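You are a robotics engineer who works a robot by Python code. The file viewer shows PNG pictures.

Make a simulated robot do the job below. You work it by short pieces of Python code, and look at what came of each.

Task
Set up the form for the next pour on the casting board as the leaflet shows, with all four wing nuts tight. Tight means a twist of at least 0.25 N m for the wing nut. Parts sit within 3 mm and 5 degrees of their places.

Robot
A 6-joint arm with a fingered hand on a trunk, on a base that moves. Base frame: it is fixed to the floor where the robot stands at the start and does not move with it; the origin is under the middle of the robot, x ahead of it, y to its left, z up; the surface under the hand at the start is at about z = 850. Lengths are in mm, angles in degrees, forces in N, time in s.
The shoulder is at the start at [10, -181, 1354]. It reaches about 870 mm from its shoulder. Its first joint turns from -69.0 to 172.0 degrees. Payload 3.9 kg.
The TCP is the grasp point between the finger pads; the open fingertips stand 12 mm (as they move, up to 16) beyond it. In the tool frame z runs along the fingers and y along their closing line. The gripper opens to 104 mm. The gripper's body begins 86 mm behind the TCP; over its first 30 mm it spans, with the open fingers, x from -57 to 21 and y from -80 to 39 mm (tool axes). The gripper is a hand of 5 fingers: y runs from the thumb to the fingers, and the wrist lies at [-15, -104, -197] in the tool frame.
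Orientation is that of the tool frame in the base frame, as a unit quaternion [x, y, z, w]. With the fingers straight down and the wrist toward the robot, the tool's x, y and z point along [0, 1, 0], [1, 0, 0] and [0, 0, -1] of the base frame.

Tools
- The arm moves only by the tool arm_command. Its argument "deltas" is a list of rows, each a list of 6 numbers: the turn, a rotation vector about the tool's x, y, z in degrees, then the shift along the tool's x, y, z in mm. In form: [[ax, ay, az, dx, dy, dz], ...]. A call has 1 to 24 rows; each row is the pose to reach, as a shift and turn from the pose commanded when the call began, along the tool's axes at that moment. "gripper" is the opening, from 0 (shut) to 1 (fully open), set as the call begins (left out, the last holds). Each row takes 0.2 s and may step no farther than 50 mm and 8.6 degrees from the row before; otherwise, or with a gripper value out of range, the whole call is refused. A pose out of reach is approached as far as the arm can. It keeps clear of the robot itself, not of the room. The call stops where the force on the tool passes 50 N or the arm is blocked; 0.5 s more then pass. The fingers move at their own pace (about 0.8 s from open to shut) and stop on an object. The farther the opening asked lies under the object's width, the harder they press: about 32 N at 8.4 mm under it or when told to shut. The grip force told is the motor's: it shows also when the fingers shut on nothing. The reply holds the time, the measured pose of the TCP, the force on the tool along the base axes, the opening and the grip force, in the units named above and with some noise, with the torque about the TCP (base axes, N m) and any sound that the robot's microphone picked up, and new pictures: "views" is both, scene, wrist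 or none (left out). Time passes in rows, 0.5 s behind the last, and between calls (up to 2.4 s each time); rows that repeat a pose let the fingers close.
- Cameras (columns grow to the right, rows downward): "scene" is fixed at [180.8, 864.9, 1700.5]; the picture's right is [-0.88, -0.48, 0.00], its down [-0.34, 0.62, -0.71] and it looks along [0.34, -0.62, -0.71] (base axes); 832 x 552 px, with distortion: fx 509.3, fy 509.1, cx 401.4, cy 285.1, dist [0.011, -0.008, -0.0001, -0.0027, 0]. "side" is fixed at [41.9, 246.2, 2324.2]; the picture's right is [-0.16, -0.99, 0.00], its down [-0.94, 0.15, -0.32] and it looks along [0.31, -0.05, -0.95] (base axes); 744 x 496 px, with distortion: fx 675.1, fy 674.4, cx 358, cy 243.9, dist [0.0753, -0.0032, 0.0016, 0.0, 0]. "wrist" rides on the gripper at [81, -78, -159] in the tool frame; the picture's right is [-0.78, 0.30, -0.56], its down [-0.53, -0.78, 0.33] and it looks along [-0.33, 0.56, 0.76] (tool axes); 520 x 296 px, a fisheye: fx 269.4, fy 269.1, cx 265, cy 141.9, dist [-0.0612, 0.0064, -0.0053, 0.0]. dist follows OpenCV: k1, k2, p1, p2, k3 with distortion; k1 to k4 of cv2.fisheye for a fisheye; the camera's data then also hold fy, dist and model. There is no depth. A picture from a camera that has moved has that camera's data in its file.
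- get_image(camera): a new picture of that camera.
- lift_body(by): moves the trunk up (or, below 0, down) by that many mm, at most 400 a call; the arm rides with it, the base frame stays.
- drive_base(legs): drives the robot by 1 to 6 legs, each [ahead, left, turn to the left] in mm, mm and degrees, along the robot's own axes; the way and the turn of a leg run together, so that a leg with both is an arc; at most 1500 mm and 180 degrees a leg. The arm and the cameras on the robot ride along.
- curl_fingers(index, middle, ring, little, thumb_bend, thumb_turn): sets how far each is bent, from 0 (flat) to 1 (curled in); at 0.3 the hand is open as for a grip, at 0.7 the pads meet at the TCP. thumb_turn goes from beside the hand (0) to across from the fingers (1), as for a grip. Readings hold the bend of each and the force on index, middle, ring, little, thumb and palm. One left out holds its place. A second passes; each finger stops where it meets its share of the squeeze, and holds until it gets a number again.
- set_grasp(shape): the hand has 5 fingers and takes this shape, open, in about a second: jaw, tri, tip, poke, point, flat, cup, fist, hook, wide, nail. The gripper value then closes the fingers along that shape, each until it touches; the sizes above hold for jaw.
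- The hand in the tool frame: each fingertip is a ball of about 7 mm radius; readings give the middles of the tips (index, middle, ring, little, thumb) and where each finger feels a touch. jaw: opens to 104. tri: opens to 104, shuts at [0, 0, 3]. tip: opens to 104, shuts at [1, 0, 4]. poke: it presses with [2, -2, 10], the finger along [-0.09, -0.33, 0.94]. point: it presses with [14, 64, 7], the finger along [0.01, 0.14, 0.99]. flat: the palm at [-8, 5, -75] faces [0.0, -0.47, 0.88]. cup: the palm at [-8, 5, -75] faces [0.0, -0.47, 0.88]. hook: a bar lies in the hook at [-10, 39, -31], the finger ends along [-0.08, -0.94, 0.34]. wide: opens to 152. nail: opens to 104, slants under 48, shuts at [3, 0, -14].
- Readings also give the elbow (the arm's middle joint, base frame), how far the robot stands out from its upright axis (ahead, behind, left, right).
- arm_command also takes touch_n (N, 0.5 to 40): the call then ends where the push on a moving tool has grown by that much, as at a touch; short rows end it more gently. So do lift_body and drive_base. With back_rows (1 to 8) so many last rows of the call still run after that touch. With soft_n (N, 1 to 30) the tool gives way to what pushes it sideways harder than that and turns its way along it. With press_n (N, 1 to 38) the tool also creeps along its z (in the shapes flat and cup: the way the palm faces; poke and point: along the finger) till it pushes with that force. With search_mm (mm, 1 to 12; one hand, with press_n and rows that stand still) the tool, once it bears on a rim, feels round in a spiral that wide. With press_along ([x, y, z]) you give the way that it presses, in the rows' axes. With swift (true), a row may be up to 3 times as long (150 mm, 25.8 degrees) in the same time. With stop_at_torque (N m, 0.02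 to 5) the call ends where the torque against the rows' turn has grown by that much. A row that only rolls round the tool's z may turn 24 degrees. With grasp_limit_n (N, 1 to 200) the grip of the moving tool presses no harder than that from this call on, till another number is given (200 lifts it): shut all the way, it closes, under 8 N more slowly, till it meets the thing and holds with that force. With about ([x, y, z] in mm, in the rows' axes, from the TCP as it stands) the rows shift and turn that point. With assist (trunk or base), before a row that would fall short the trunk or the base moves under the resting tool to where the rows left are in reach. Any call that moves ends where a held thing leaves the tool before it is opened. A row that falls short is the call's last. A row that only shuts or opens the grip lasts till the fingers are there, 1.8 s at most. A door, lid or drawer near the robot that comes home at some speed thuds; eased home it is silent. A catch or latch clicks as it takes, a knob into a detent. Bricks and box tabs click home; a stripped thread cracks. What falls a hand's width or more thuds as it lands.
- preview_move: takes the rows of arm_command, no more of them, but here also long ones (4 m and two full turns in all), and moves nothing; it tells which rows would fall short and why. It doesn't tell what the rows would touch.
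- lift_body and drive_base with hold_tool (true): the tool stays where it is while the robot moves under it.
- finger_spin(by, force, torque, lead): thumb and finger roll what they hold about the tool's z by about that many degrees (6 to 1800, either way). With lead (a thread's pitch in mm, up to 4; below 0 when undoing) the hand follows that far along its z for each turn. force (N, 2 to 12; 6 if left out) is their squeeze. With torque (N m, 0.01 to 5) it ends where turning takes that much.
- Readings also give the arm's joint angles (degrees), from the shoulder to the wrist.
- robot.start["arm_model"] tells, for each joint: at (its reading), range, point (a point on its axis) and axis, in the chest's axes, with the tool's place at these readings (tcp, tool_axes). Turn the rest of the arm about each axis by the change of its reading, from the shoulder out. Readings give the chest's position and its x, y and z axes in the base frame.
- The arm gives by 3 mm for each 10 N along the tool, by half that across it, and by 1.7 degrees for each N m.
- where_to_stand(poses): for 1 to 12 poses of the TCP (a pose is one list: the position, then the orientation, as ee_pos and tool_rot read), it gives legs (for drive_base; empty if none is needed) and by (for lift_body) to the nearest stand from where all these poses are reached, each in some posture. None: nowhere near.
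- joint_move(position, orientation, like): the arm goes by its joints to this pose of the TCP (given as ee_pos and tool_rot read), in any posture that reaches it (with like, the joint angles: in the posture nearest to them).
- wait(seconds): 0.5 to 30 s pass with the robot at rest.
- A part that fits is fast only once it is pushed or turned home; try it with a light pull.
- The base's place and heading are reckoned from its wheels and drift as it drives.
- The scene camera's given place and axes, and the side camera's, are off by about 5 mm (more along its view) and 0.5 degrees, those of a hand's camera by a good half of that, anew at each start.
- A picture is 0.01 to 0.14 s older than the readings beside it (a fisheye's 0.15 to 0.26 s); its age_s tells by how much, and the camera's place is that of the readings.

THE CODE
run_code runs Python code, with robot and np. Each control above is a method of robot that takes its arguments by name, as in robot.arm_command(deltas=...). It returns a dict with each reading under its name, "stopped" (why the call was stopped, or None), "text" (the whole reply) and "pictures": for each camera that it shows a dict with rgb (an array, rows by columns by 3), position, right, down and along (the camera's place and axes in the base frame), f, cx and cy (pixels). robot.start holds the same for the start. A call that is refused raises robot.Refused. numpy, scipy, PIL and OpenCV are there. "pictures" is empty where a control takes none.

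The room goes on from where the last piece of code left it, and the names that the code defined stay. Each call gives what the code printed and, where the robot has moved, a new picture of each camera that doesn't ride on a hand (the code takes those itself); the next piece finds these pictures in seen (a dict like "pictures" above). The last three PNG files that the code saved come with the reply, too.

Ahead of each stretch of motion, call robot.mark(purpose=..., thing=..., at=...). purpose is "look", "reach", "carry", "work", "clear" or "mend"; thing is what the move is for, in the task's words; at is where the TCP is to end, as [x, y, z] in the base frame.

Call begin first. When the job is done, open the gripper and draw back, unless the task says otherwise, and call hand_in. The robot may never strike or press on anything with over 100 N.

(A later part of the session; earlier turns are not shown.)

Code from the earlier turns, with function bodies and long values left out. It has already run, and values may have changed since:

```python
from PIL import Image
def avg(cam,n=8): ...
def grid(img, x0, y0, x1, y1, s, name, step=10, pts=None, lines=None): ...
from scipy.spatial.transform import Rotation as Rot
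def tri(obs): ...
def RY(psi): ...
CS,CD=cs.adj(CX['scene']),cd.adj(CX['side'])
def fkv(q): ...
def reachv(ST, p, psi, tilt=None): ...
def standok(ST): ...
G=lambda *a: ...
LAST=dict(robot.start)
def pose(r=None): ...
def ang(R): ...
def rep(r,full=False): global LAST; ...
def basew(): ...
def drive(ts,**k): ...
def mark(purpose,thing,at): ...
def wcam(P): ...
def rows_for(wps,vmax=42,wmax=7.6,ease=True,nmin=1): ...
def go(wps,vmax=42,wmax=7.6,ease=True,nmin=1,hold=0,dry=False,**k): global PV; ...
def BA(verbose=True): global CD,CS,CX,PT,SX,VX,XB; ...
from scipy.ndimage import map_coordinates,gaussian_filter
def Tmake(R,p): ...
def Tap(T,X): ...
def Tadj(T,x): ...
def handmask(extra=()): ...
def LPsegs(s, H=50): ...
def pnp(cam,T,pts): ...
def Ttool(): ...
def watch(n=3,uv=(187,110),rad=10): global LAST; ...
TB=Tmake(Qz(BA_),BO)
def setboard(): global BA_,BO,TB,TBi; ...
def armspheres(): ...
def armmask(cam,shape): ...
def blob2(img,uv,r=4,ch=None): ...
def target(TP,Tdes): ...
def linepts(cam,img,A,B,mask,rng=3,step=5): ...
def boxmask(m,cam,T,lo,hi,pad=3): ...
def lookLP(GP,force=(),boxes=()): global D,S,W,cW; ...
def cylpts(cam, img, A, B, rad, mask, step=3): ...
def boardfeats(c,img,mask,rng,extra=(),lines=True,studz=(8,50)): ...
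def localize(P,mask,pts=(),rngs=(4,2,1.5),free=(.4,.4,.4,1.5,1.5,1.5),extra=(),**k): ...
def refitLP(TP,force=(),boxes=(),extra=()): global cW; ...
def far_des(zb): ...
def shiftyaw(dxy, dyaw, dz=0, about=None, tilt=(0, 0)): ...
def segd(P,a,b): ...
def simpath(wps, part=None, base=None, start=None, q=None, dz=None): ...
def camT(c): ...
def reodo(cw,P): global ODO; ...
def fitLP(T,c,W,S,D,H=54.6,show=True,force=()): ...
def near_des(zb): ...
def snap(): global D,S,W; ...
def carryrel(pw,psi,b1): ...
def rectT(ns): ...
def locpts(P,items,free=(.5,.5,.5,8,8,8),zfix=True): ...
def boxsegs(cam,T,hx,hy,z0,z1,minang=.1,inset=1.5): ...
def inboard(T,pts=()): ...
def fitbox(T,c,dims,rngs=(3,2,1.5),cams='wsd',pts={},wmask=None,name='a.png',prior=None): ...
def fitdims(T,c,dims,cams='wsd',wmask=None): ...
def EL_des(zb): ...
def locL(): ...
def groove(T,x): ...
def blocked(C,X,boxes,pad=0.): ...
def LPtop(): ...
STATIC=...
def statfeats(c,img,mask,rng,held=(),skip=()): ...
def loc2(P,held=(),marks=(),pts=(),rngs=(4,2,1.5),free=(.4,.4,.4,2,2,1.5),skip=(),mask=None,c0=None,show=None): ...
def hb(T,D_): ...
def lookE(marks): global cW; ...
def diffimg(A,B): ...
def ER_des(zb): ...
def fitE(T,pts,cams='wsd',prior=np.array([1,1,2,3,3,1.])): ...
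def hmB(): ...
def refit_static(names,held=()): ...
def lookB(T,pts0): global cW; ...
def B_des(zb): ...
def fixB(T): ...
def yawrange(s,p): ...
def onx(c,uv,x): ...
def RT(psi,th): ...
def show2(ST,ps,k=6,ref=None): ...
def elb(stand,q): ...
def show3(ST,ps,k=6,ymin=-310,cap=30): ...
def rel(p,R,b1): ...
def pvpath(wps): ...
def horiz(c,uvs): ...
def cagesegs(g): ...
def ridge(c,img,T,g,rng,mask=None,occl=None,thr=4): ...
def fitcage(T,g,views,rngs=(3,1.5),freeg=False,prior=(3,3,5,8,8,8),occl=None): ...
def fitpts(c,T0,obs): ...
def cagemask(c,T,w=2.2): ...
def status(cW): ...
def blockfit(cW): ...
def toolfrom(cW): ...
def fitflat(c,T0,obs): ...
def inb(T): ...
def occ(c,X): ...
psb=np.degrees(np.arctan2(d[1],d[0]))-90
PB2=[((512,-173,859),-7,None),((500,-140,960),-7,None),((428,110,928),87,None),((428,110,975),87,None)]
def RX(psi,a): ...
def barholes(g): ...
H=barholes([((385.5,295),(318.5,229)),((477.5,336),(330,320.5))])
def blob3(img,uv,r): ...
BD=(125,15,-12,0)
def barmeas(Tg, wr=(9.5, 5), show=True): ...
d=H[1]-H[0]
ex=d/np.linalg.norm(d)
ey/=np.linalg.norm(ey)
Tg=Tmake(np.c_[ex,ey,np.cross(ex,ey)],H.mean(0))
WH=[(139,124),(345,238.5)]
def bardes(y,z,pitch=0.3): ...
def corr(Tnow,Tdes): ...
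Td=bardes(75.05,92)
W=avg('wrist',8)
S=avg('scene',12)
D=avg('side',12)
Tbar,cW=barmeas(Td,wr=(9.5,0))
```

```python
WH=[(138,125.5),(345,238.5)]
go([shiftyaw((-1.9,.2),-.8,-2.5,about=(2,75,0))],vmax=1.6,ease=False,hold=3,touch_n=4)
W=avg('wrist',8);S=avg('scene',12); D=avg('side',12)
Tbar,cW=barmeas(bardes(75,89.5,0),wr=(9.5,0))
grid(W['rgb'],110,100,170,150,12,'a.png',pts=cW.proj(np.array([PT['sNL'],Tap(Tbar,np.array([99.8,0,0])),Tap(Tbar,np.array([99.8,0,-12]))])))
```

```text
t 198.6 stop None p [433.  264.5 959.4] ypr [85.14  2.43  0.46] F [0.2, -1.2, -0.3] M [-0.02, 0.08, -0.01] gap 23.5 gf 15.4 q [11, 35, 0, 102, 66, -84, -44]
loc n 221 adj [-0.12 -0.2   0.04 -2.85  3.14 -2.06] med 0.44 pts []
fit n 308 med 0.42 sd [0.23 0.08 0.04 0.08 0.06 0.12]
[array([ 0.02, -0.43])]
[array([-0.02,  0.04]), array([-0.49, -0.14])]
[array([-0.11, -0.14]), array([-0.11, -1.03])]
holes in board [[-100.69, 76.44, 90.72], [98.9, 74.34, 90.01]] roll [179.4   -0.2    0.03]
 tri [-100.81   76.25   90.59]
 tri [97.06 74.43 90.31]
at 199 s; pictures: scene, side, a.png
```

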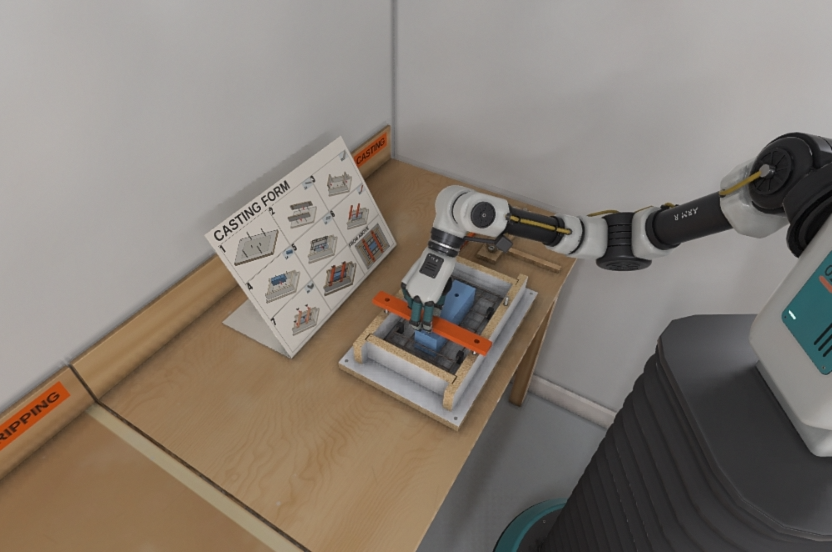

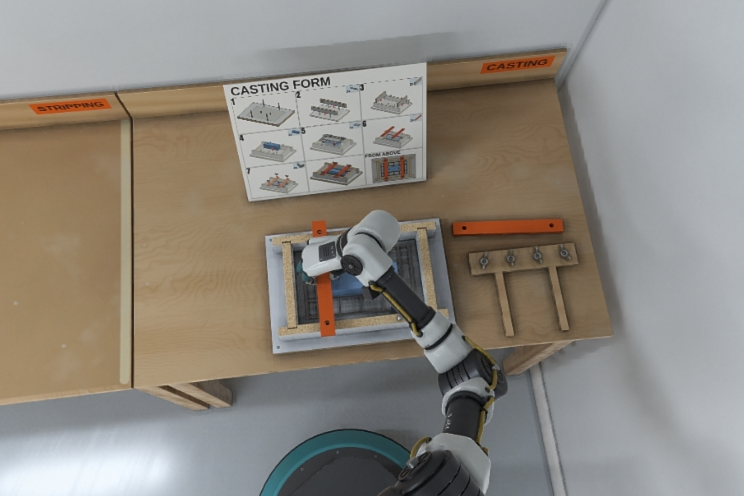

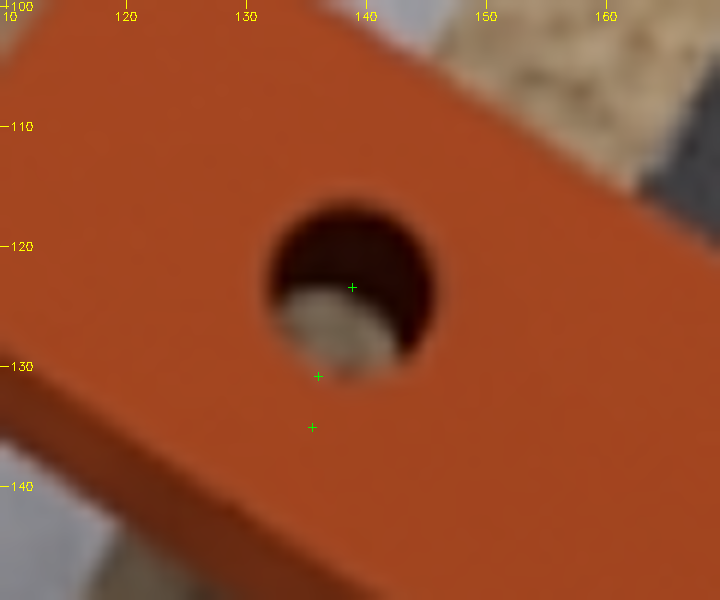

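```python
for i in range(10):
    r=robot.get_image(camera='wrist'); print(r['taken'],blob3(r['pictures']['wrist']['rgb'],(138.5,124),9.5).round(2))
```

```text
[138.82 123.81]
 [138.82 123.8 ]
 [138.82 123.79]
 [138.82 123.82]
 [138.8  123.82]
 [138.8  123.79]
 [138.8  123.79]
 [138.8 123.8]
 [138.82 123.79]
 [138.82 123.8 ]
at 199 s; pictures: none, as the robot has not moved
```

```python
WH=[(138.6,124.3),(345,238.5)]
go([shiftyaw((.8,-.3),.25,-1,about=(0,75,0))],vmax=1.6,ease=False,hold=3,touch_n=4,grasp_limit_n=9)
W=avg('wrist',8);S=avg('scene',12); D=avg('side',12)
Tbar,cW=barmeas(bardes(75,89.5,0),wr=(9.5,0)); print(blob3(W['rgb'],WH[0],9.5),LAST['finger forces'],LAST['touch'])
grid(W['rgb'],110,100,170,150,12,'a.png',pts=cW.proj(np.array([PT['sNL'],Tap(Tbar,np.array([99.8,0,0])),Tap(Tbar,np.array([99.8,0,-12]))])))
```

```text
t 199.6 stop None p [435.6 263.9 957. ] ypr [85.14  2.43  0.46] F [0.2, 0.5, -0.9] M [-0.02, 0.04, -0.03] gap 22.6 gf 9.4 q [11, 35, 0, 102, 66, -84, -44]
loc n 192 adj [-0.06 -0.05  0.08 -1.61  4.12 -1.41] med 0.35 pts []
fit n 308 med 0.53 sd [0.23 0.09 0.04 0.08 0.06 0.13]
[array([-0.06, -0.33])]
[array([-0.16, -0.08]), array([-0.15, -0.12])]
[array([-0.33, -0.24]), array([-0.11, -1.79])]
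holes in board [[-99.62, 75.6, 89.31], [99.96, 74.12, 86.52]] roll [179.58  -0.8    0.06]
 tri [-99.88  74.99  88.51]
 tri [97.54 74.57 86.77]
[138.53 123.48] [5.3, 4.1, 0.1, 0.0, 9.4, 0.0] [[8.9, 12.1, 4.0], [-8.8, 13.1, 4.5], None, None, [-0.5, -17.1, 3.1]]
at 200 s; pictures: scene, side, a.png
```

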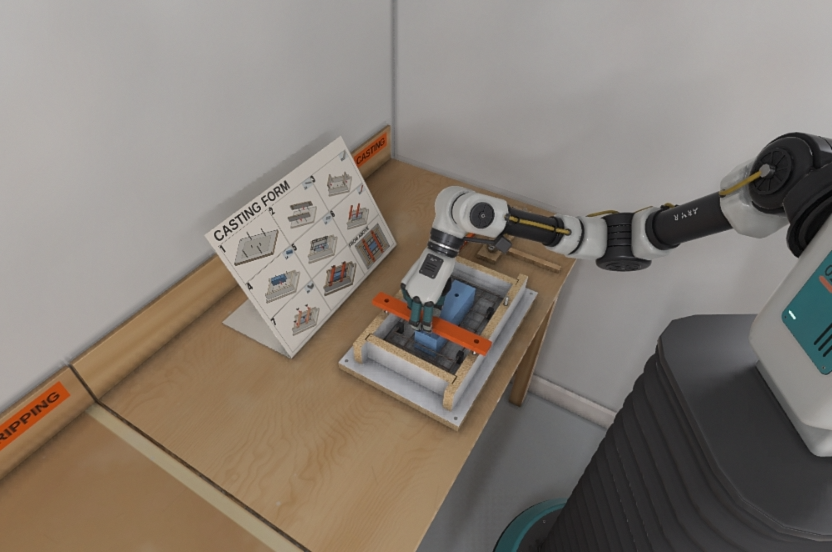

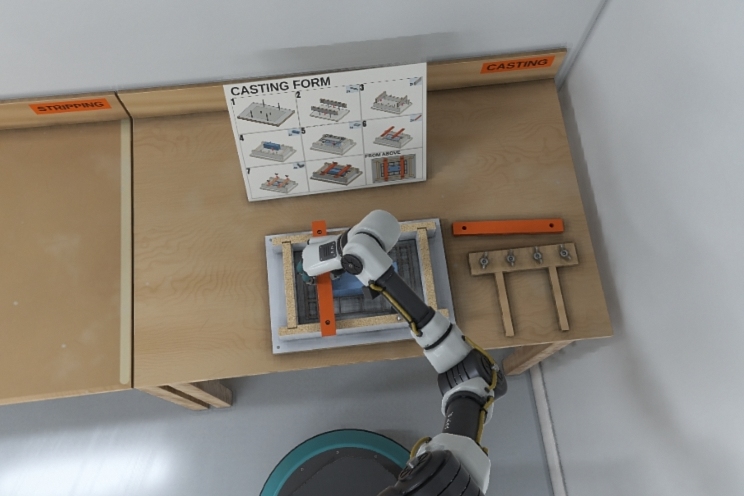

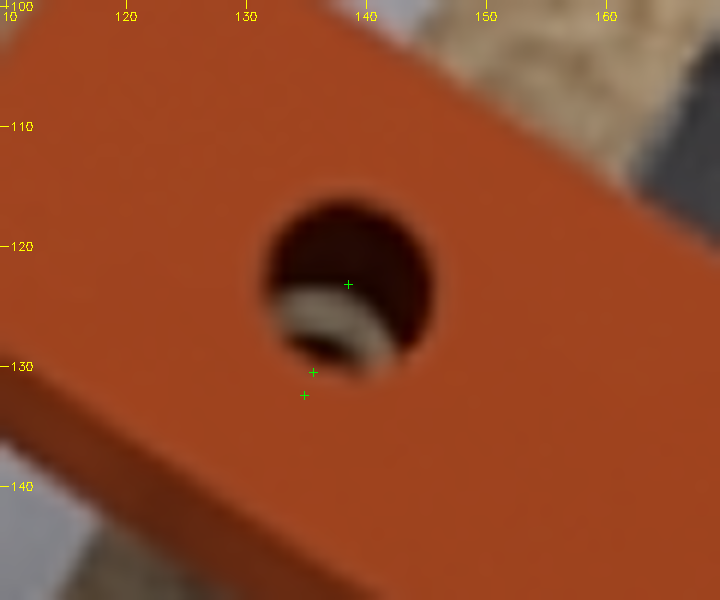

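```python
go([shiftyaw((0,.15),.15,-6.5,about=(0,75,0))],vmax=1.6,ease=False,hold=1,touch_n=3)
W=avg('wrist',4);S=avg('scene',8); D=avg('side',8)
Tbar,cW=barmeas(bardes(75,81.5,-.5),wr=(9.5,0)); print(blob3(W['rgb'],WH[0],9.5),LAST['finger forces'])
grid(W['rgb'],110,100,170,150,12,'a.png',pts=cW.proj(np.array([PT['sNL']])))
```

```text
t 201.0 stop None p [437.3 264.6 953.3] ypr [85.26  2.2   0.36] F [0.4, 0.0, -1.0] M [0.02, -0.02, 0.02] gap 22.0 gf 9.1 q [12, 34, 0, 101, 65, -84, -45]
loc n 197 adj [-0.11 -0.09  0.04 -1.16  4.77 -1.54] med 0.29 pts []
fit n 308 med 0.43 sd [0.24 0.08 0.04 0.08 0.05 0.12]
[array([-0.06, -0.39])]
[array([-0.11,  0.01]), array([-0.13, -0.09])]
[array([-0.04, -0.15]), array([-0.23, -1.88])]
holes in board [[-98.58, 76.51, 83.79], [101.0, 74.4, 82.23]] roll [179.39  -0.45  -0.29]
 tri [-98.84  76.45  83.87]
 tri [98.58 74.65 82.27]
[138.94 124.1 ] [5.2, 4.1, 0.1, 0.0, 9.2, 0.1]
at 201 s; pictures: scene, side, a.png
```

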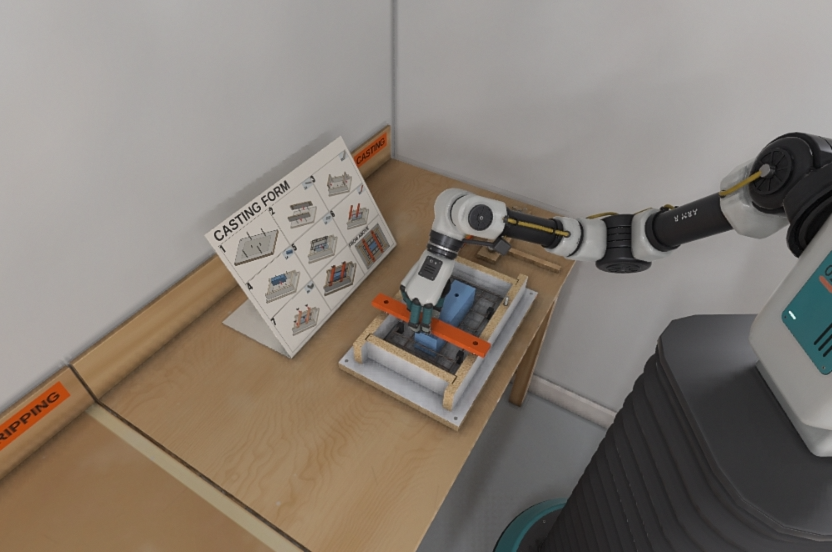

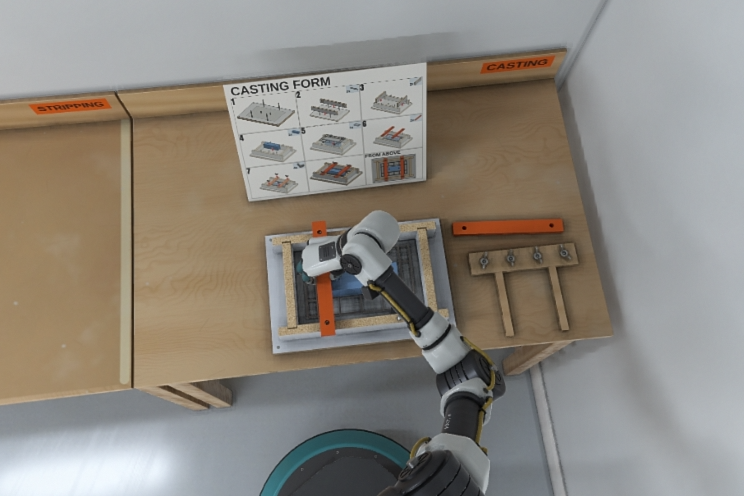

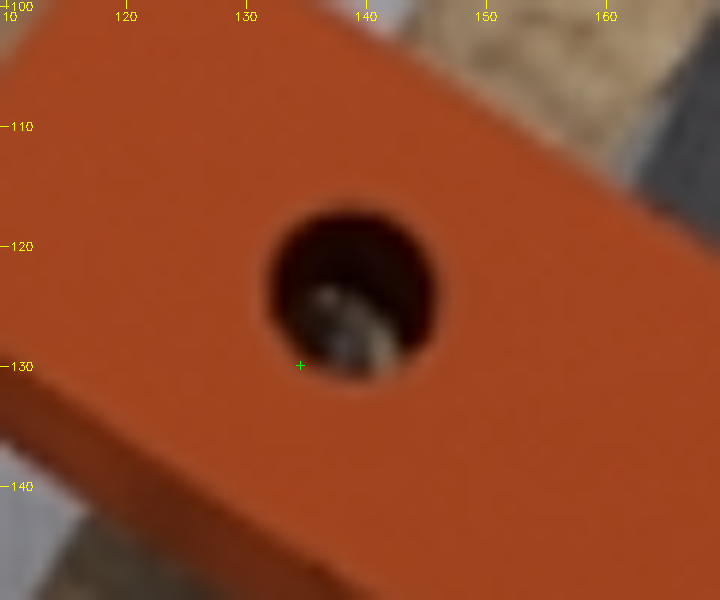

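```python
go([shiftyaw((-.8,-.3),.3,-19.5,about=(0,75,0))],vmax=2.4,ease=False,touch_n=4)
print(LAST['touch'],LAST['finger forces'])
W=avg('wrist',4);S=avg('scene',8); D=avg('side',8)
Tg=bardes(75,66.5,0); cW=loc2(W,held=[hb(Tg,BD)],rngs=(6,3,1.5),free=(.4,.4,.4,3,3,2))
Tbar=fitbox(Tg,cW,BD,rngs=(3,1.5)); inb(Tbar); print(Tap(TBi@Tbar,np.array([[99.8,0,0],[-99.8,0,0.]])))
grid(W['rgb'],0,0,520,296,3,'a.png',step=20,lines=[cW.proj(Tap(Tbar,np.linspace(a,b,12))) for a,b in boxsegs(cW,Tbar,*BD)])
```

```text
t 203.4 stop stopped in row 9: the force on the tool changed by as much as was asked; the commanded pose now lies on the row's line, as far along as the tool got p [434.6 265.6 936.8] ypr [85.71  2.41  0.01] F [-0.8, -0.5, -0.3] M [-0.03, 0.03, 0.01] gap 22.0 gf 9.4 q [11, 33, 0, 99, 64, -82, -48]
[[8.1, 12.3, 3.7], [-9.7, 12.8, 4.0], None, None, [-0.4, -18.2, 4.1]] [5.0, 4.4, 0.0, 0.0, 9.6, 0.0]
loc n 206 adj [-0.06 -0.5   0.16 -3.91  3.5  -1.48] med 0.55 pts []
fit n 296 med 0.27 sd [0.23 0.1  0.04 0.09 0.06 0.14]
in board [-0.5 75.3 66.8] [-179.74    0.08   -1.1 ]
[[-100.26   74.86   66.65]
 [  99.34   75.77   66.94]]
at 203 s; pictures: scene, side, a.png
```

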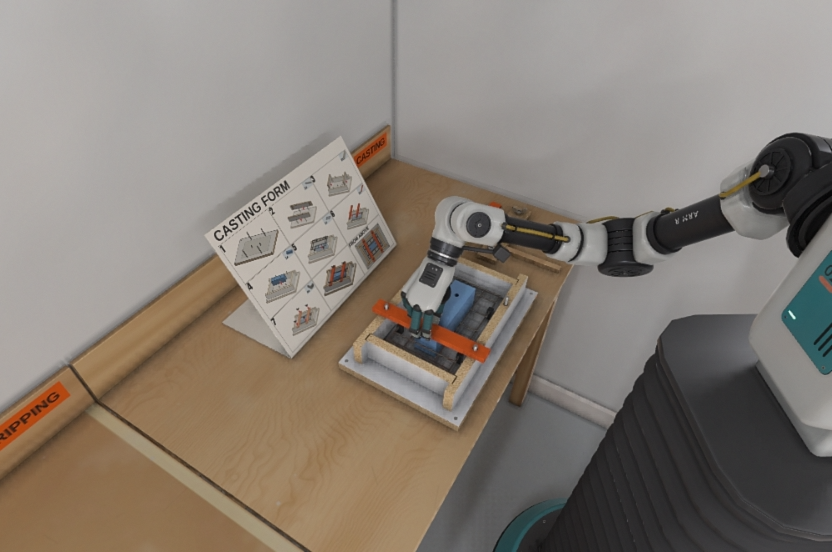

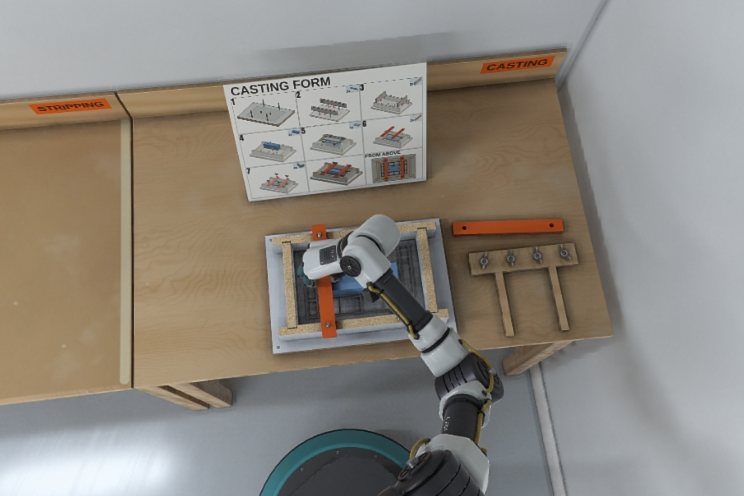

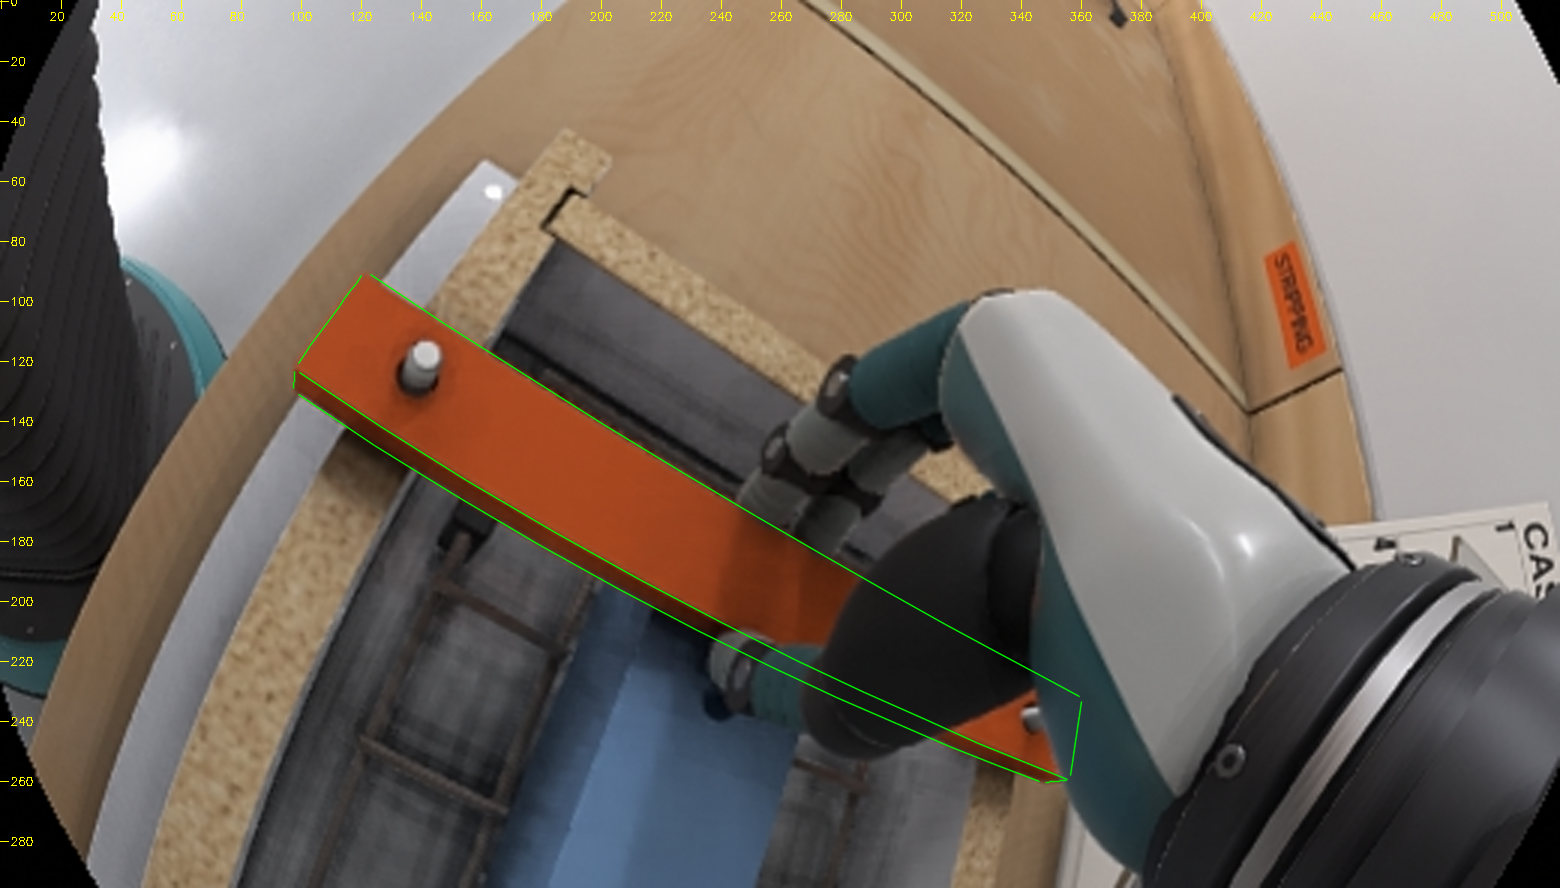

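```python
STATIC['barL']=hb(bardes(75.2,66.6,0),BD); reodo(cW,W)
ST=G(range(-290,21,20),range(-20,341,20),range(10,81,5),[0]); ST=ST[standok(ST)]; print(len(ST))
def marg_all(ST,p,psi,ymin=-280):
    m,q=reachv(ST,p,psi); m[q[:,5]>0]=-99; m=np.minimum(m,np.minimum(85-q[:,1],-q[:,5]-15))
    _,_,pts,_=fkv(q); h=np.radians(ST[:,2]); e=pts[:,2]+[-27,0,0]; ey=ST[:,1]+np.sin(h)*e[:,0]+np.cos(h)*e[:,1]; m[ey<ymin]=-50
    m=np.minimum(m,q[:,1]+22)
    return m
import time; t0=time.time()
Mb=np.min([marg_all(ST,p,a) for p,a,_ in PB2],0)
Mn={}
for a in (-93,87):
    for k in ('n1','n2','n3','n4'):
        Mn[k,a]=np.minimum(marg_all(ST,(PT[k][0],PT[k][1],872),a),marg_all(ST,(PT[k][0],PT[k][1],930),a))
YA=np.arange(-135,151,15); Ms={}
for k in ('sFL','sNL','sFR','sNR'):
    Ms[k]=np.array([marg_all(ST,(PT[k][0],PT[k][1],952),a) for a in YA]).T
print(time.time()-t0)
def rng_(m):
    ok=m>5; best=(0,0,0); i=0
    while i<len(ok):
        if ok[i]:
            j=i
            while j+1<len(ok) and ok[j+1]: j+=1
            if YA[j]-YA[i]>best[0]: best=(int(YA[j]-YA[i]),int(YA[i]),int(YA[j]))
            i=j
        i+=1
    return best
Rg={k:np.array([rng_(m) for m in Ms[k]]) for k in Ms}
for a in (-93,87):
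    mn=np.min([Mn[k,a] for k in ('n1','n2','n3','n4')],0); rr=np.min([Rg[k][:,0] for k in Rg],0)
    sc=np.minimum(mn,15)*6+np.minimum(rr,210)+np.minimum(Mb,15)*2
    print('pick yaw',a)
    for j in np.argsort(-sc)[:7]: print(ST[j],'b2',int(Mb[j]),'nuts',[int(Mn[k,a][j]) for k in ('n1','n2','n3','n4')],{k:Rg[k][j,1:].tolist() for k in Rg})
```

```text
ODO [-6.5  -5.87 -0.54] dz -1.39
4560
83.42388486862183
pick yaw -93
[-170.  240.   30.    0.] b2 18 nuts [10, 15, 22, 16] {'sFL': [-45, 75], 'sNL': [-60, 105], 'sFR': [-75, 75], 'sNR': [-60, 120]}
[-170.  220.   30.    0.] b2 20 nuts [8, 13, 19, 22] {'sFL': [-45, 75], 'sNL': [-15, 105], 'sFR': [-75, 75], 'sNR': [-60, 120]}
[-150.  260.   25.    0.] b2 25 nuts [11, 16, 22, 15] {'sFL': [-60, 75], 'sNL': [0, 105], 'sFR': [-90, 75], 'sNR': [-60, 120]}
[-130.  280.   25.    0.] b2 16 nuts [10, 16, 23, 21] {'sFL': [-75, 90], 'sNL': [0, 105], 'sFR': [-105, 90], 'sNR': [-60, 45]}
[-190.  200.   35.    0.] b2 12 nuts [8, 13, 20, 23] {'sFL': [-45, 75], 'sNL': [-60, 120], 'sFR': [-75, 75], 'sNR': [-45, 135]}
[-170.  220.   25.    0.] b2 21 nuts [11, 15, 20, 14] {'sFL': [-30, 60], 'sNL': [15, 105], 'sFR': [-75, 75], 'sNR': [-60, 120]}
[-110.  300.   20.    0.] b2 24 nuts [11, 17, 24, 18] {'sFL': [-75, 90], 'sNL': [15, 105], 'sFR': [-105, 90], 'sNR': [-60, 120]}
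pick yaw 87
[-50. 180.  20.   0.] b2 17 nuts [24, 17, 16, 15] {'sFL': [15, 120], 'sNL': [0, 0], 'sFR': [-90, 105], 'sNR': [30, 105]}
[-10. 200.  15.   0.] b2 13 nuts [24, 18, 17, 19] {'sFL': [45, 120], 'sNL': [0, 0], 'sFR': [-90, 105], 'sNR': [60, 105]}
[-110.   60.   10.    0.] b2 11 nuts [15, 15, 16, 15] {'sFL': [0, 0], 'sNL': [0, 0], 'sFR': [30, 75], 'sNR': [0, 0]}
[-70. 160.  20.   0.] b2 14 nuts [31, 24, 21, 13] {'sFL': [15, 105], 'sNL': [0, 0], 'sFR': [-90, 120], 'sNR': [30, 105]}
[-90.  80.  10.   0.] b2 10 nuts [15, 16, 16, 15] {'sFL': [0, 0], 'sNL': [0, 0], 'sFR': [30, 90], 'sNR': [0, 0]}
[-30. 180.  15.   0.] b2 10 nuts [32, 25, 22, 22] {'sFL': [45, 120], 'sNL': [0, 0], 'sFR': [-90, 105], 'sNR': [45, 90]}
[-70. 140.  15.   0.] b2 8 nuts [24, 25, 24, 18] {'sFL': [45, 90], 'sNL': [0, 0], 'sFR': [-90, 120], 'sNR': [45, 90]}
at 203 s; pictures: none, as the robot has not moved
```

```python
st=(-170,240,30); cb=(PT['b2L']+PT['b2R'])/2
p,R=pose()
wps=[((425,120,975),50),((478,-20,968),8),((505,-125,935),psb),((cb[0],cb[1],884),psb)]
pre=[rel(a,RY(b),st) for a,b in wps]; print([ (a.round(0),ang(b)[0].round()) for a,b in pre],basew())
q=simpath([(p+[0,0,38],R)]+pre)
print(pvpath([(p+[0,0,38],R)]+pre+[rel((cb[0],cb[1],858),RY(psb),st),rel((508,-160,900),RY(psb),st),rel((490,-70,965),RY(10),st),rel((428,110,970),RY(87),st),rel((428,110,930),RY(87),st)]))
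```

```text
[(array([485., 184., 975.]), np.float64(50.0)), (array([538.,  44., 968.]), np.float64(8.0)), (array([564., -61., 935.]), np.float64(-8.0)), (array([ 571., -110.,  884.]), np.float64(-8.0))] [-109.77  305.18   29.86]
[434. 262. 956.] 86 True [11, 37, 0, 101, 68, -82, -45] m 33 elbow [ 155.   24. 1096.] part-link -1
[434. 262. 975.] 86 True [11, 38, 0, 103, 69, -83, -43] m 32 elbow [ 160.   18. 1103.] part-link -1
[459. 223. 975.] 68 True [6, 45, 0, 105, 65, -72, -27] m 39 elbow [ 152.  -19. 1121.] part-link -1
[485. 184. 975.] 50 True [2, 49, 0, 105, 56, -65, -10] m 39 elbow [ 146.  -40. 1135.] part-link -1
[511. 114. 971.] 29 True [-5, 57, 0, 102, 49, -55, 13] m 42 elbow [ 139.  -77. 1168.] part-link -1
[538.  44. 968.] 8 True [-7, 60, 0, 95, 40, -53, 34] m 49 elbow [ 139.  -87. 1182.] part-link -1
[551.  -9. 951.] 0 True [-7, 60, 0, 87, 40, -50, 36] m 57 elbow [ 140.  -87. 1184.] part-link -1
[564. -61. 935.] -8 True [-2, 58, 0, 76, 39, -48, 35] m 64 elbow [ 148.  -76. 1176.] part-link -1
[568. -86. 909.] -8 True [1, 55, 0, 68, 41, -45, 27] m 66 elbow [ 154.  -62. 1164.] part-link -1
[ 571. -110.  884.] -8 True [7, 52, 0, 57, 44, -41, 16] m 55 elbow [ 167.  -44. 1155.] part-link -1
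every row is in reach
fingertips at the last pose, as now bent (base frame): [[486.0, 197.0, 926.0], [504.0, 197.0, 926.0], [520.0, 174.0, 995.0], [532.0, 173.0, 1001.0], [494.0, 156.0, 927.0]]
at 203 s; pictures: scene, side
```

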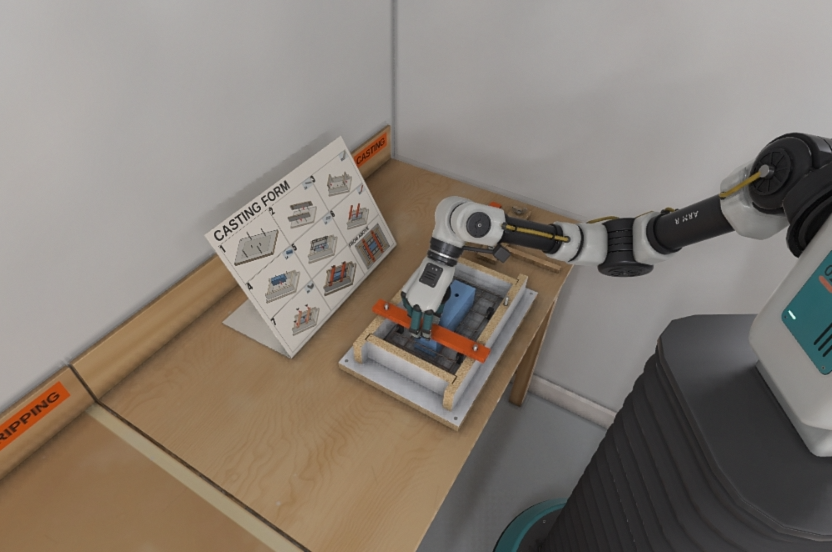

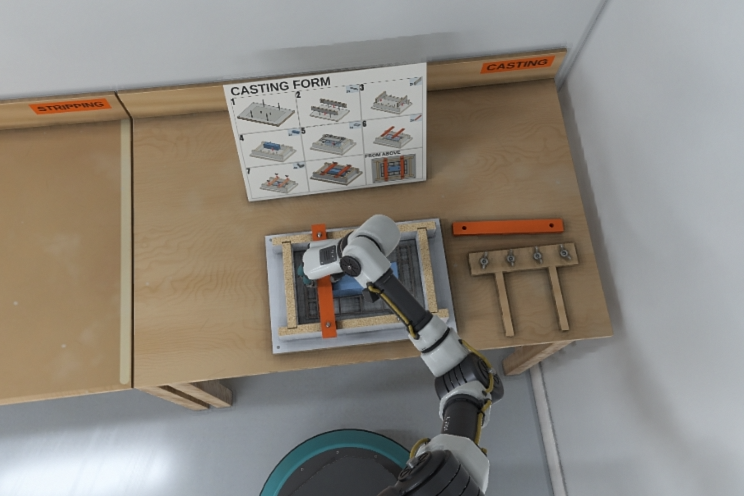

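```python
mark('clear','orange bar',p+[0,0,38])
rows=np.vstack([[[0,0,0,0,0,-1.5]],rows_for([(p+[0,0,38],R)],vmax=20)])
rep(robot.arm_command(deltas=rows.round(3).tolist(),gripper=43/104))
mark('reach','orange bar',(cb[0],cb[1],860))
go([pre[0],pre[1],(pre[2][0]+[0,0,10],pre[2][1])])
drive([st]); rep(robot.wait(seconds=.5))
go([((cb[0]-1,cb[1]+6,905),RX(psb,-.5)),((cb[0],cb[1],885),RX(psb,-.5))],vmax=25,hold=2)
snap()
Image.fromarray(W['rgb']).resize((1560,888),Image.BICUBIC).save('w.png')
```

```text
t 205.1 stop None p [433.1 261.8 976.7] ypr [85.68  2.41  0.01] F [0.6, 0.4, 0.0] M [0.0, 0.01, 0.03] gap 41.4 gf 0.1 q [12, 36, 0, 104, 67, -85, -43]
t 208.5 stop None p [565.3 -63.6 941.5] ypr [-7.6   0.18  0.31] F [0.1, 0.3, 0.0] M [-0.01, 0.02, 0.0] gap 41.4 gf 0.0 q [-3, 59, 0, 78, 38, -50, 36]
t 210.4 stop None p [ 507.3 -128.6  942.5] ypr [-7.51  0.1   0.24] F [-1.4, 0.3, -0.9] M [0.03, 0.03, 0.0] gap 41.4 gf 0.1 q [-3, 59, 0, 78, 38, -50, 37]
legs [[-84.6, -26.5, 0.1]] base [-166.49  239.42   30.06]
t 210.9 stop None p [ 507.6 -128.5  942.3] ypr [-7.51  0.1   0.24] F [0.3, -0.1, 0.1] M [0.0, -0.03, -0.02] gap 41.4 gf 0.0 q [-3, 59, 0, 78, 38, -50, 37]
t 212.3 stop None p [ 512.  -174.4  886.1] ypr [-7.51  0.13 -0.5 ] F [0.5, -0.4, 0.7] M [0.0, -0.02, -0.04] gap 41.4 gf 0.0 q [4, 53, 0, 61, 41, -41, 21]
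at 212 s; pictures: scene, side, w.png
```

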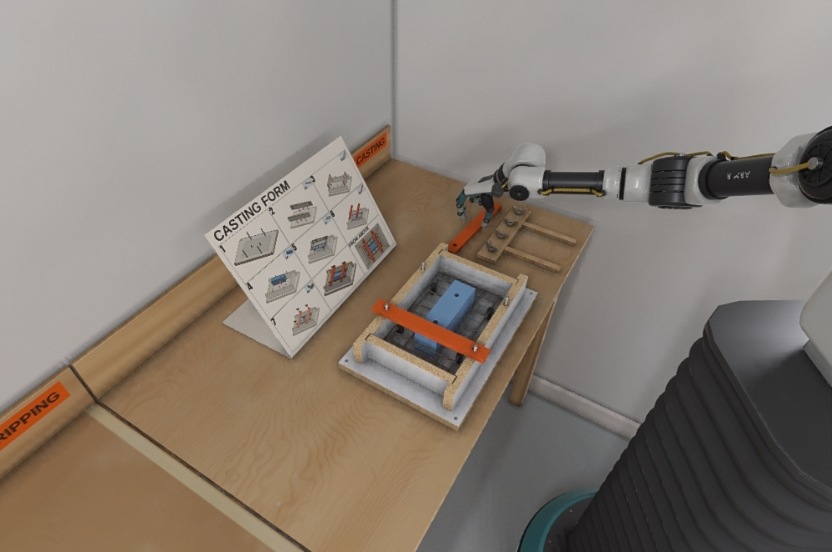

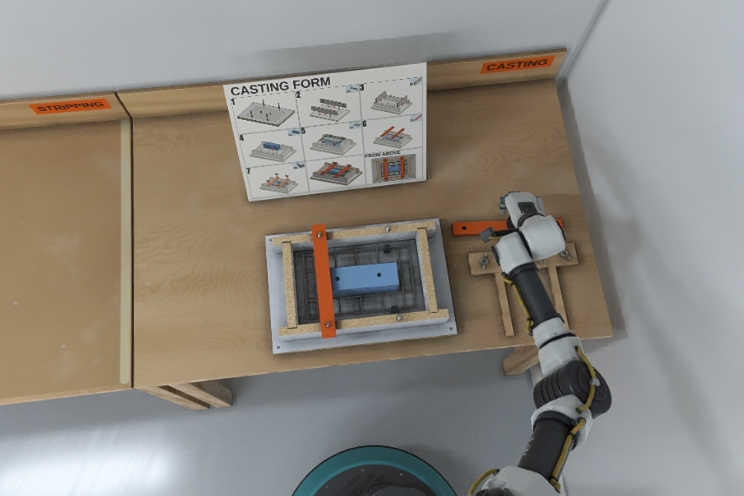

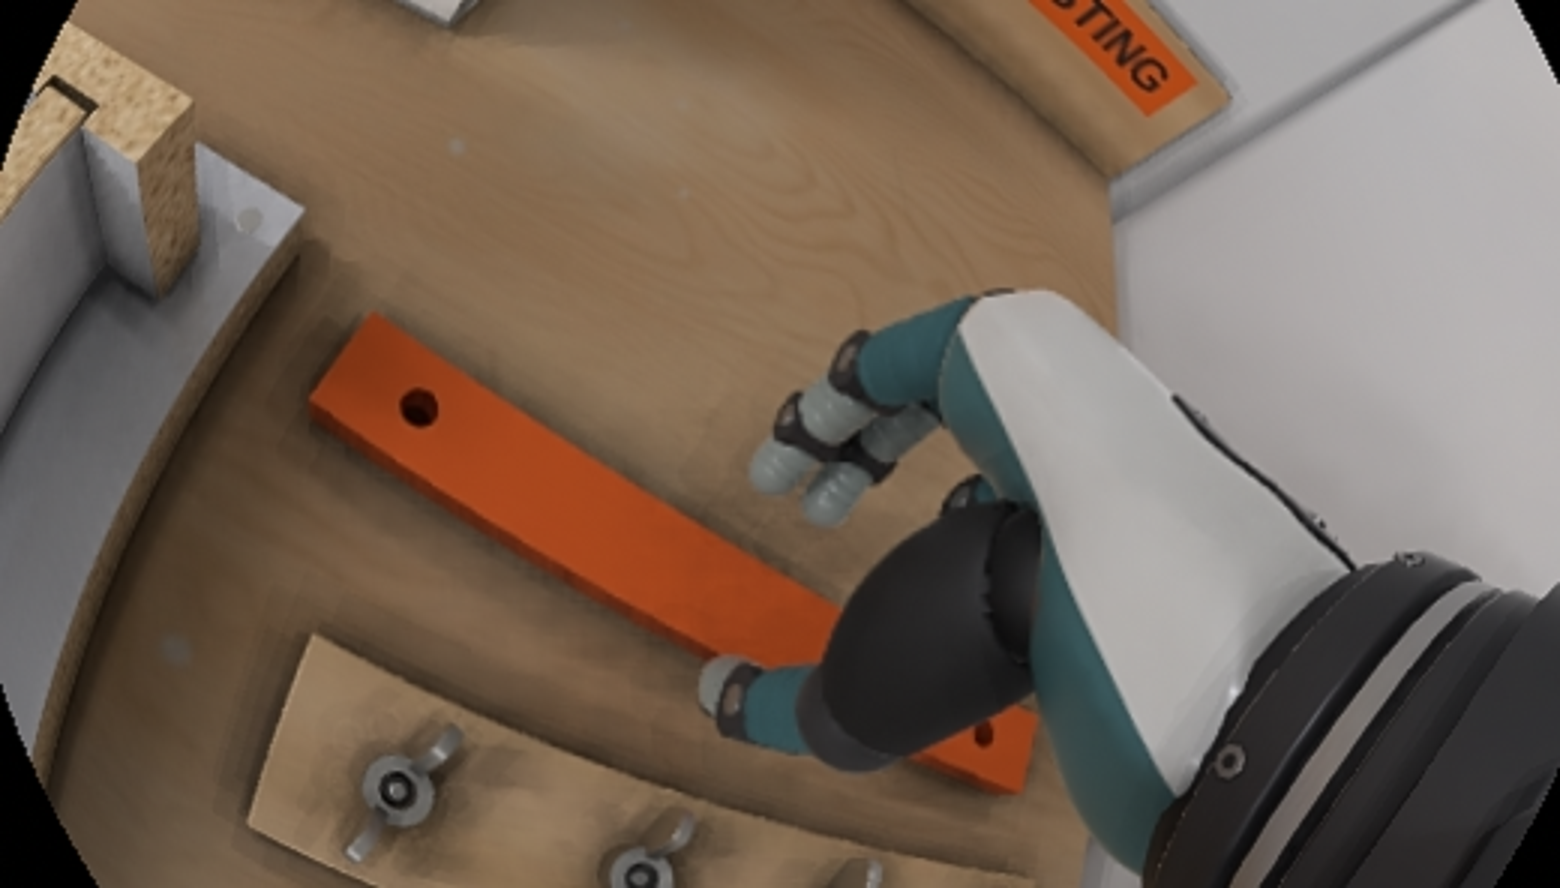

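```python
cW=loc2(W,pts=[(PT['b2L'],blob2(W['rgb'],(139.5,135.5),9,0),.15),(PT['b2R'],blob2(W['rgb'],(327.5,244.3),6,0),.25)],rngs=(9,4,1.5),free=(.4,.4,.4,5,5,2)); reodo(cW,W)
Tt=toolfrom(cW); print(Tt[:3,3],ang(Tt[:3,:3]),pose()[0],cb)
NW=[(cW,W['rgb'].copy())]
grid(W['rgb'],95,225,175,296,14,'a.png')
grid(S['rgb'],470,195,545,270,13,'b.png')
print(cW.C, cW.onz((132.5,263.3),867), PT['n1'])
```

```text
loc n 68 adj [-0.06  0.15 -0.05 -1.24 -1.04 -2.52] med 0.22 pts [array([-1.41, -1.41]), array([0.16, 3.  ])]
ODO [-7.37 -2.99 -0.5 ] dz 1.31
[ 510.41 -171.8   886.15] [-7.38  0.25 -0.29] [ 511.45 -171.43  886.1 ] [ 512.11 -173.73  858.64]
[ 442.65  -81.22 1048.15] [ 434.75 -102.08  867.  ] [ 436.83 -100.19  867.84]
at 212 s; pictures: a.png, b.png
```

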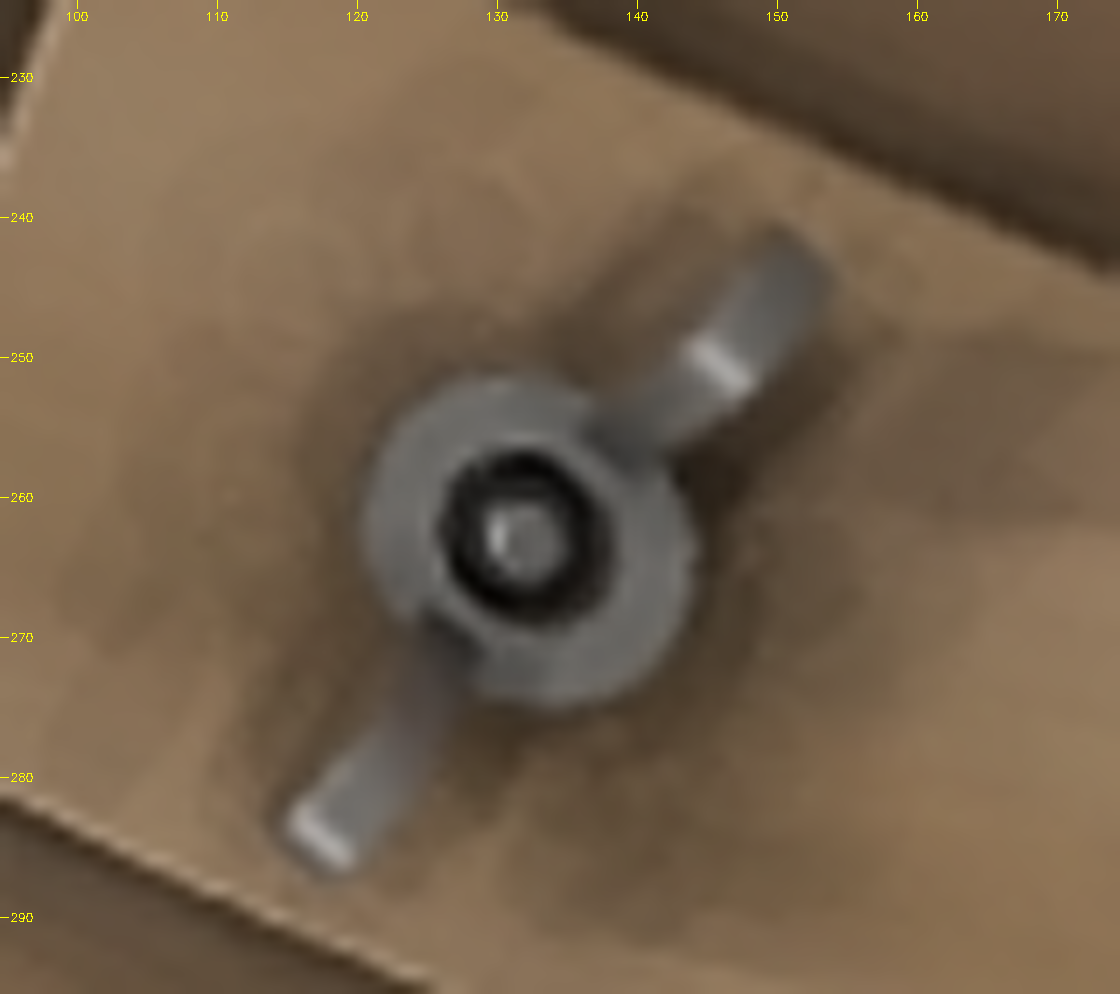

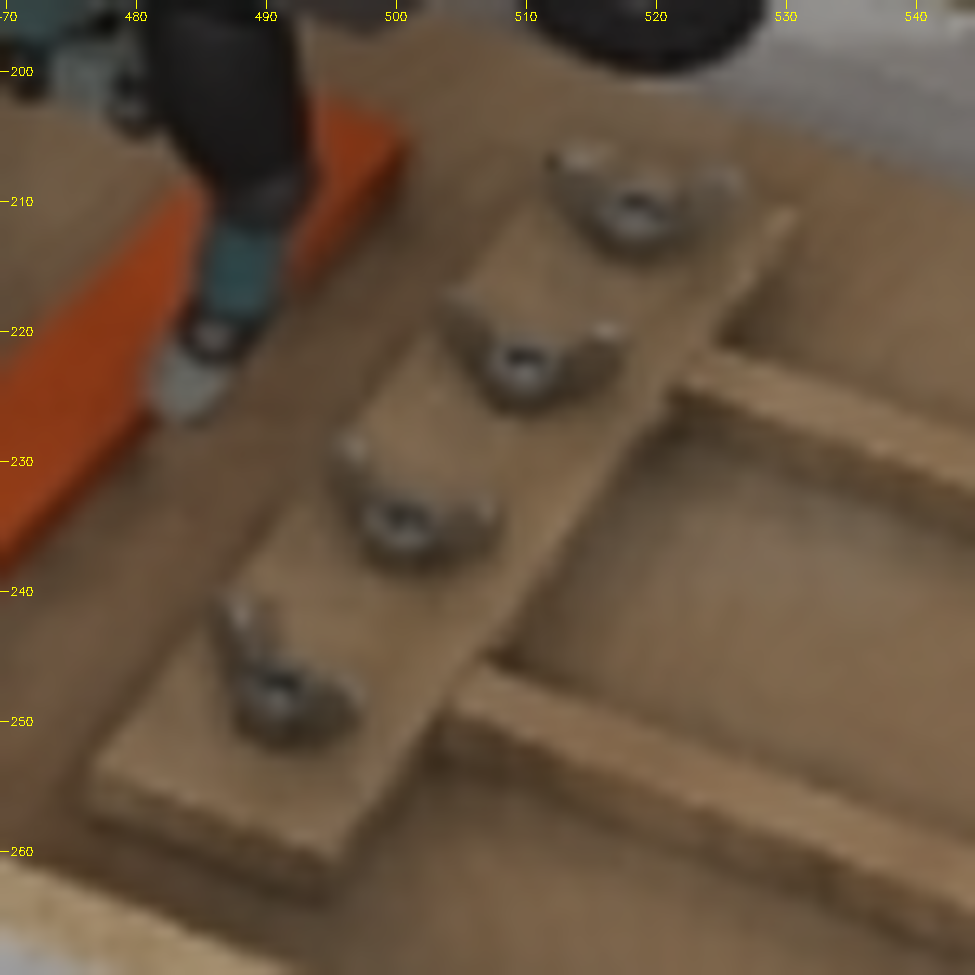

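```python
c=wcam(W); hl=c.onz(blob2(W['rgb'],(139.5,135.5),9,0),858.6); hr=c.onz(blob2(W['rgb'],(327.5,244.3),6,0),858.6); print(hl,hr,np.linalg.norm(hl-hr),PT['b2L'],PT['b2R'])
hl2=cW.onz(blob2(W['rgb'],(139.5,135.5),9,0),858.6); hr2=cW.onz(blob2(W['rgb'],(327.5,244.3),6,0),858.6); print(hl2,hr2,np.linalg.norm(hl2-hr2))
u=(hl-hr)/np.linalg.norm(hl-hr); cen=hl-99.8*u; yb=np.degrees(np.arctan2(u[1],u[0]))-90; Tt=toolfrom(c); print('centre',cen,'yaw',yb,'tool',Tt[:3,3],ang(Tt[:3,:3]))
p,R=pose(); d=cen-Tt[:3,3]; d[2]=-30
assert np.hypot(d[0],d[1])<6
d[:2]-=R[:2,1]*.7
go([(p+[d[0],d[1],-12],R),(p+d,R)],vmax=3.2,ease=False,touch_n=2.5)
print(LAST['touch'],LAST['finger forces'],LAST['fingertips'])
```

```text
[523.82 -76.63 858.6 ] [ 501.95 -270.7   858.6 ] 195.30233885177154 [524.99 -75.03 858.66] [ 499.22 -272.43  858.63]
[524.5  -76.51 858.6 ] [ 502.28 -271.66  858.6 ] 196.41036228677993
centre [ 512.64 -175.8   858.6 ] yaw -6.429220346520324 tool [ 510.41 -171.81  884.84] [-7.38  0.09 -0.28]
t 214.8 stop stopped in row 10: the force on the tool changed by as much as was asked; the commanded pose now lies on the row's line, as far along as the tool got p [ 513.6 -174.1  862.1] ypr [-7.47 -0.02 -0.32] F [0.3, -0.5, 0.4] M [-0.03, -0.02, 0.01] gap 43.0 gf 0.1 q [10, 49, 0, 53, 41, -39, 15]
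[None, [-12.7, 28.2, 11.7], None, None, None] [0.0, 0.4, 0.0, 0.1, 0.0, 0.0] [[8.7, 27.5, 3.9], [-9.8, 28.9, 4.6], [-24.8, -6.1, -55.4], [-35.7, -7.3, -62.4], [0.0, -28.9, 2.3]]
at 215 s; pictures: scene, side
```

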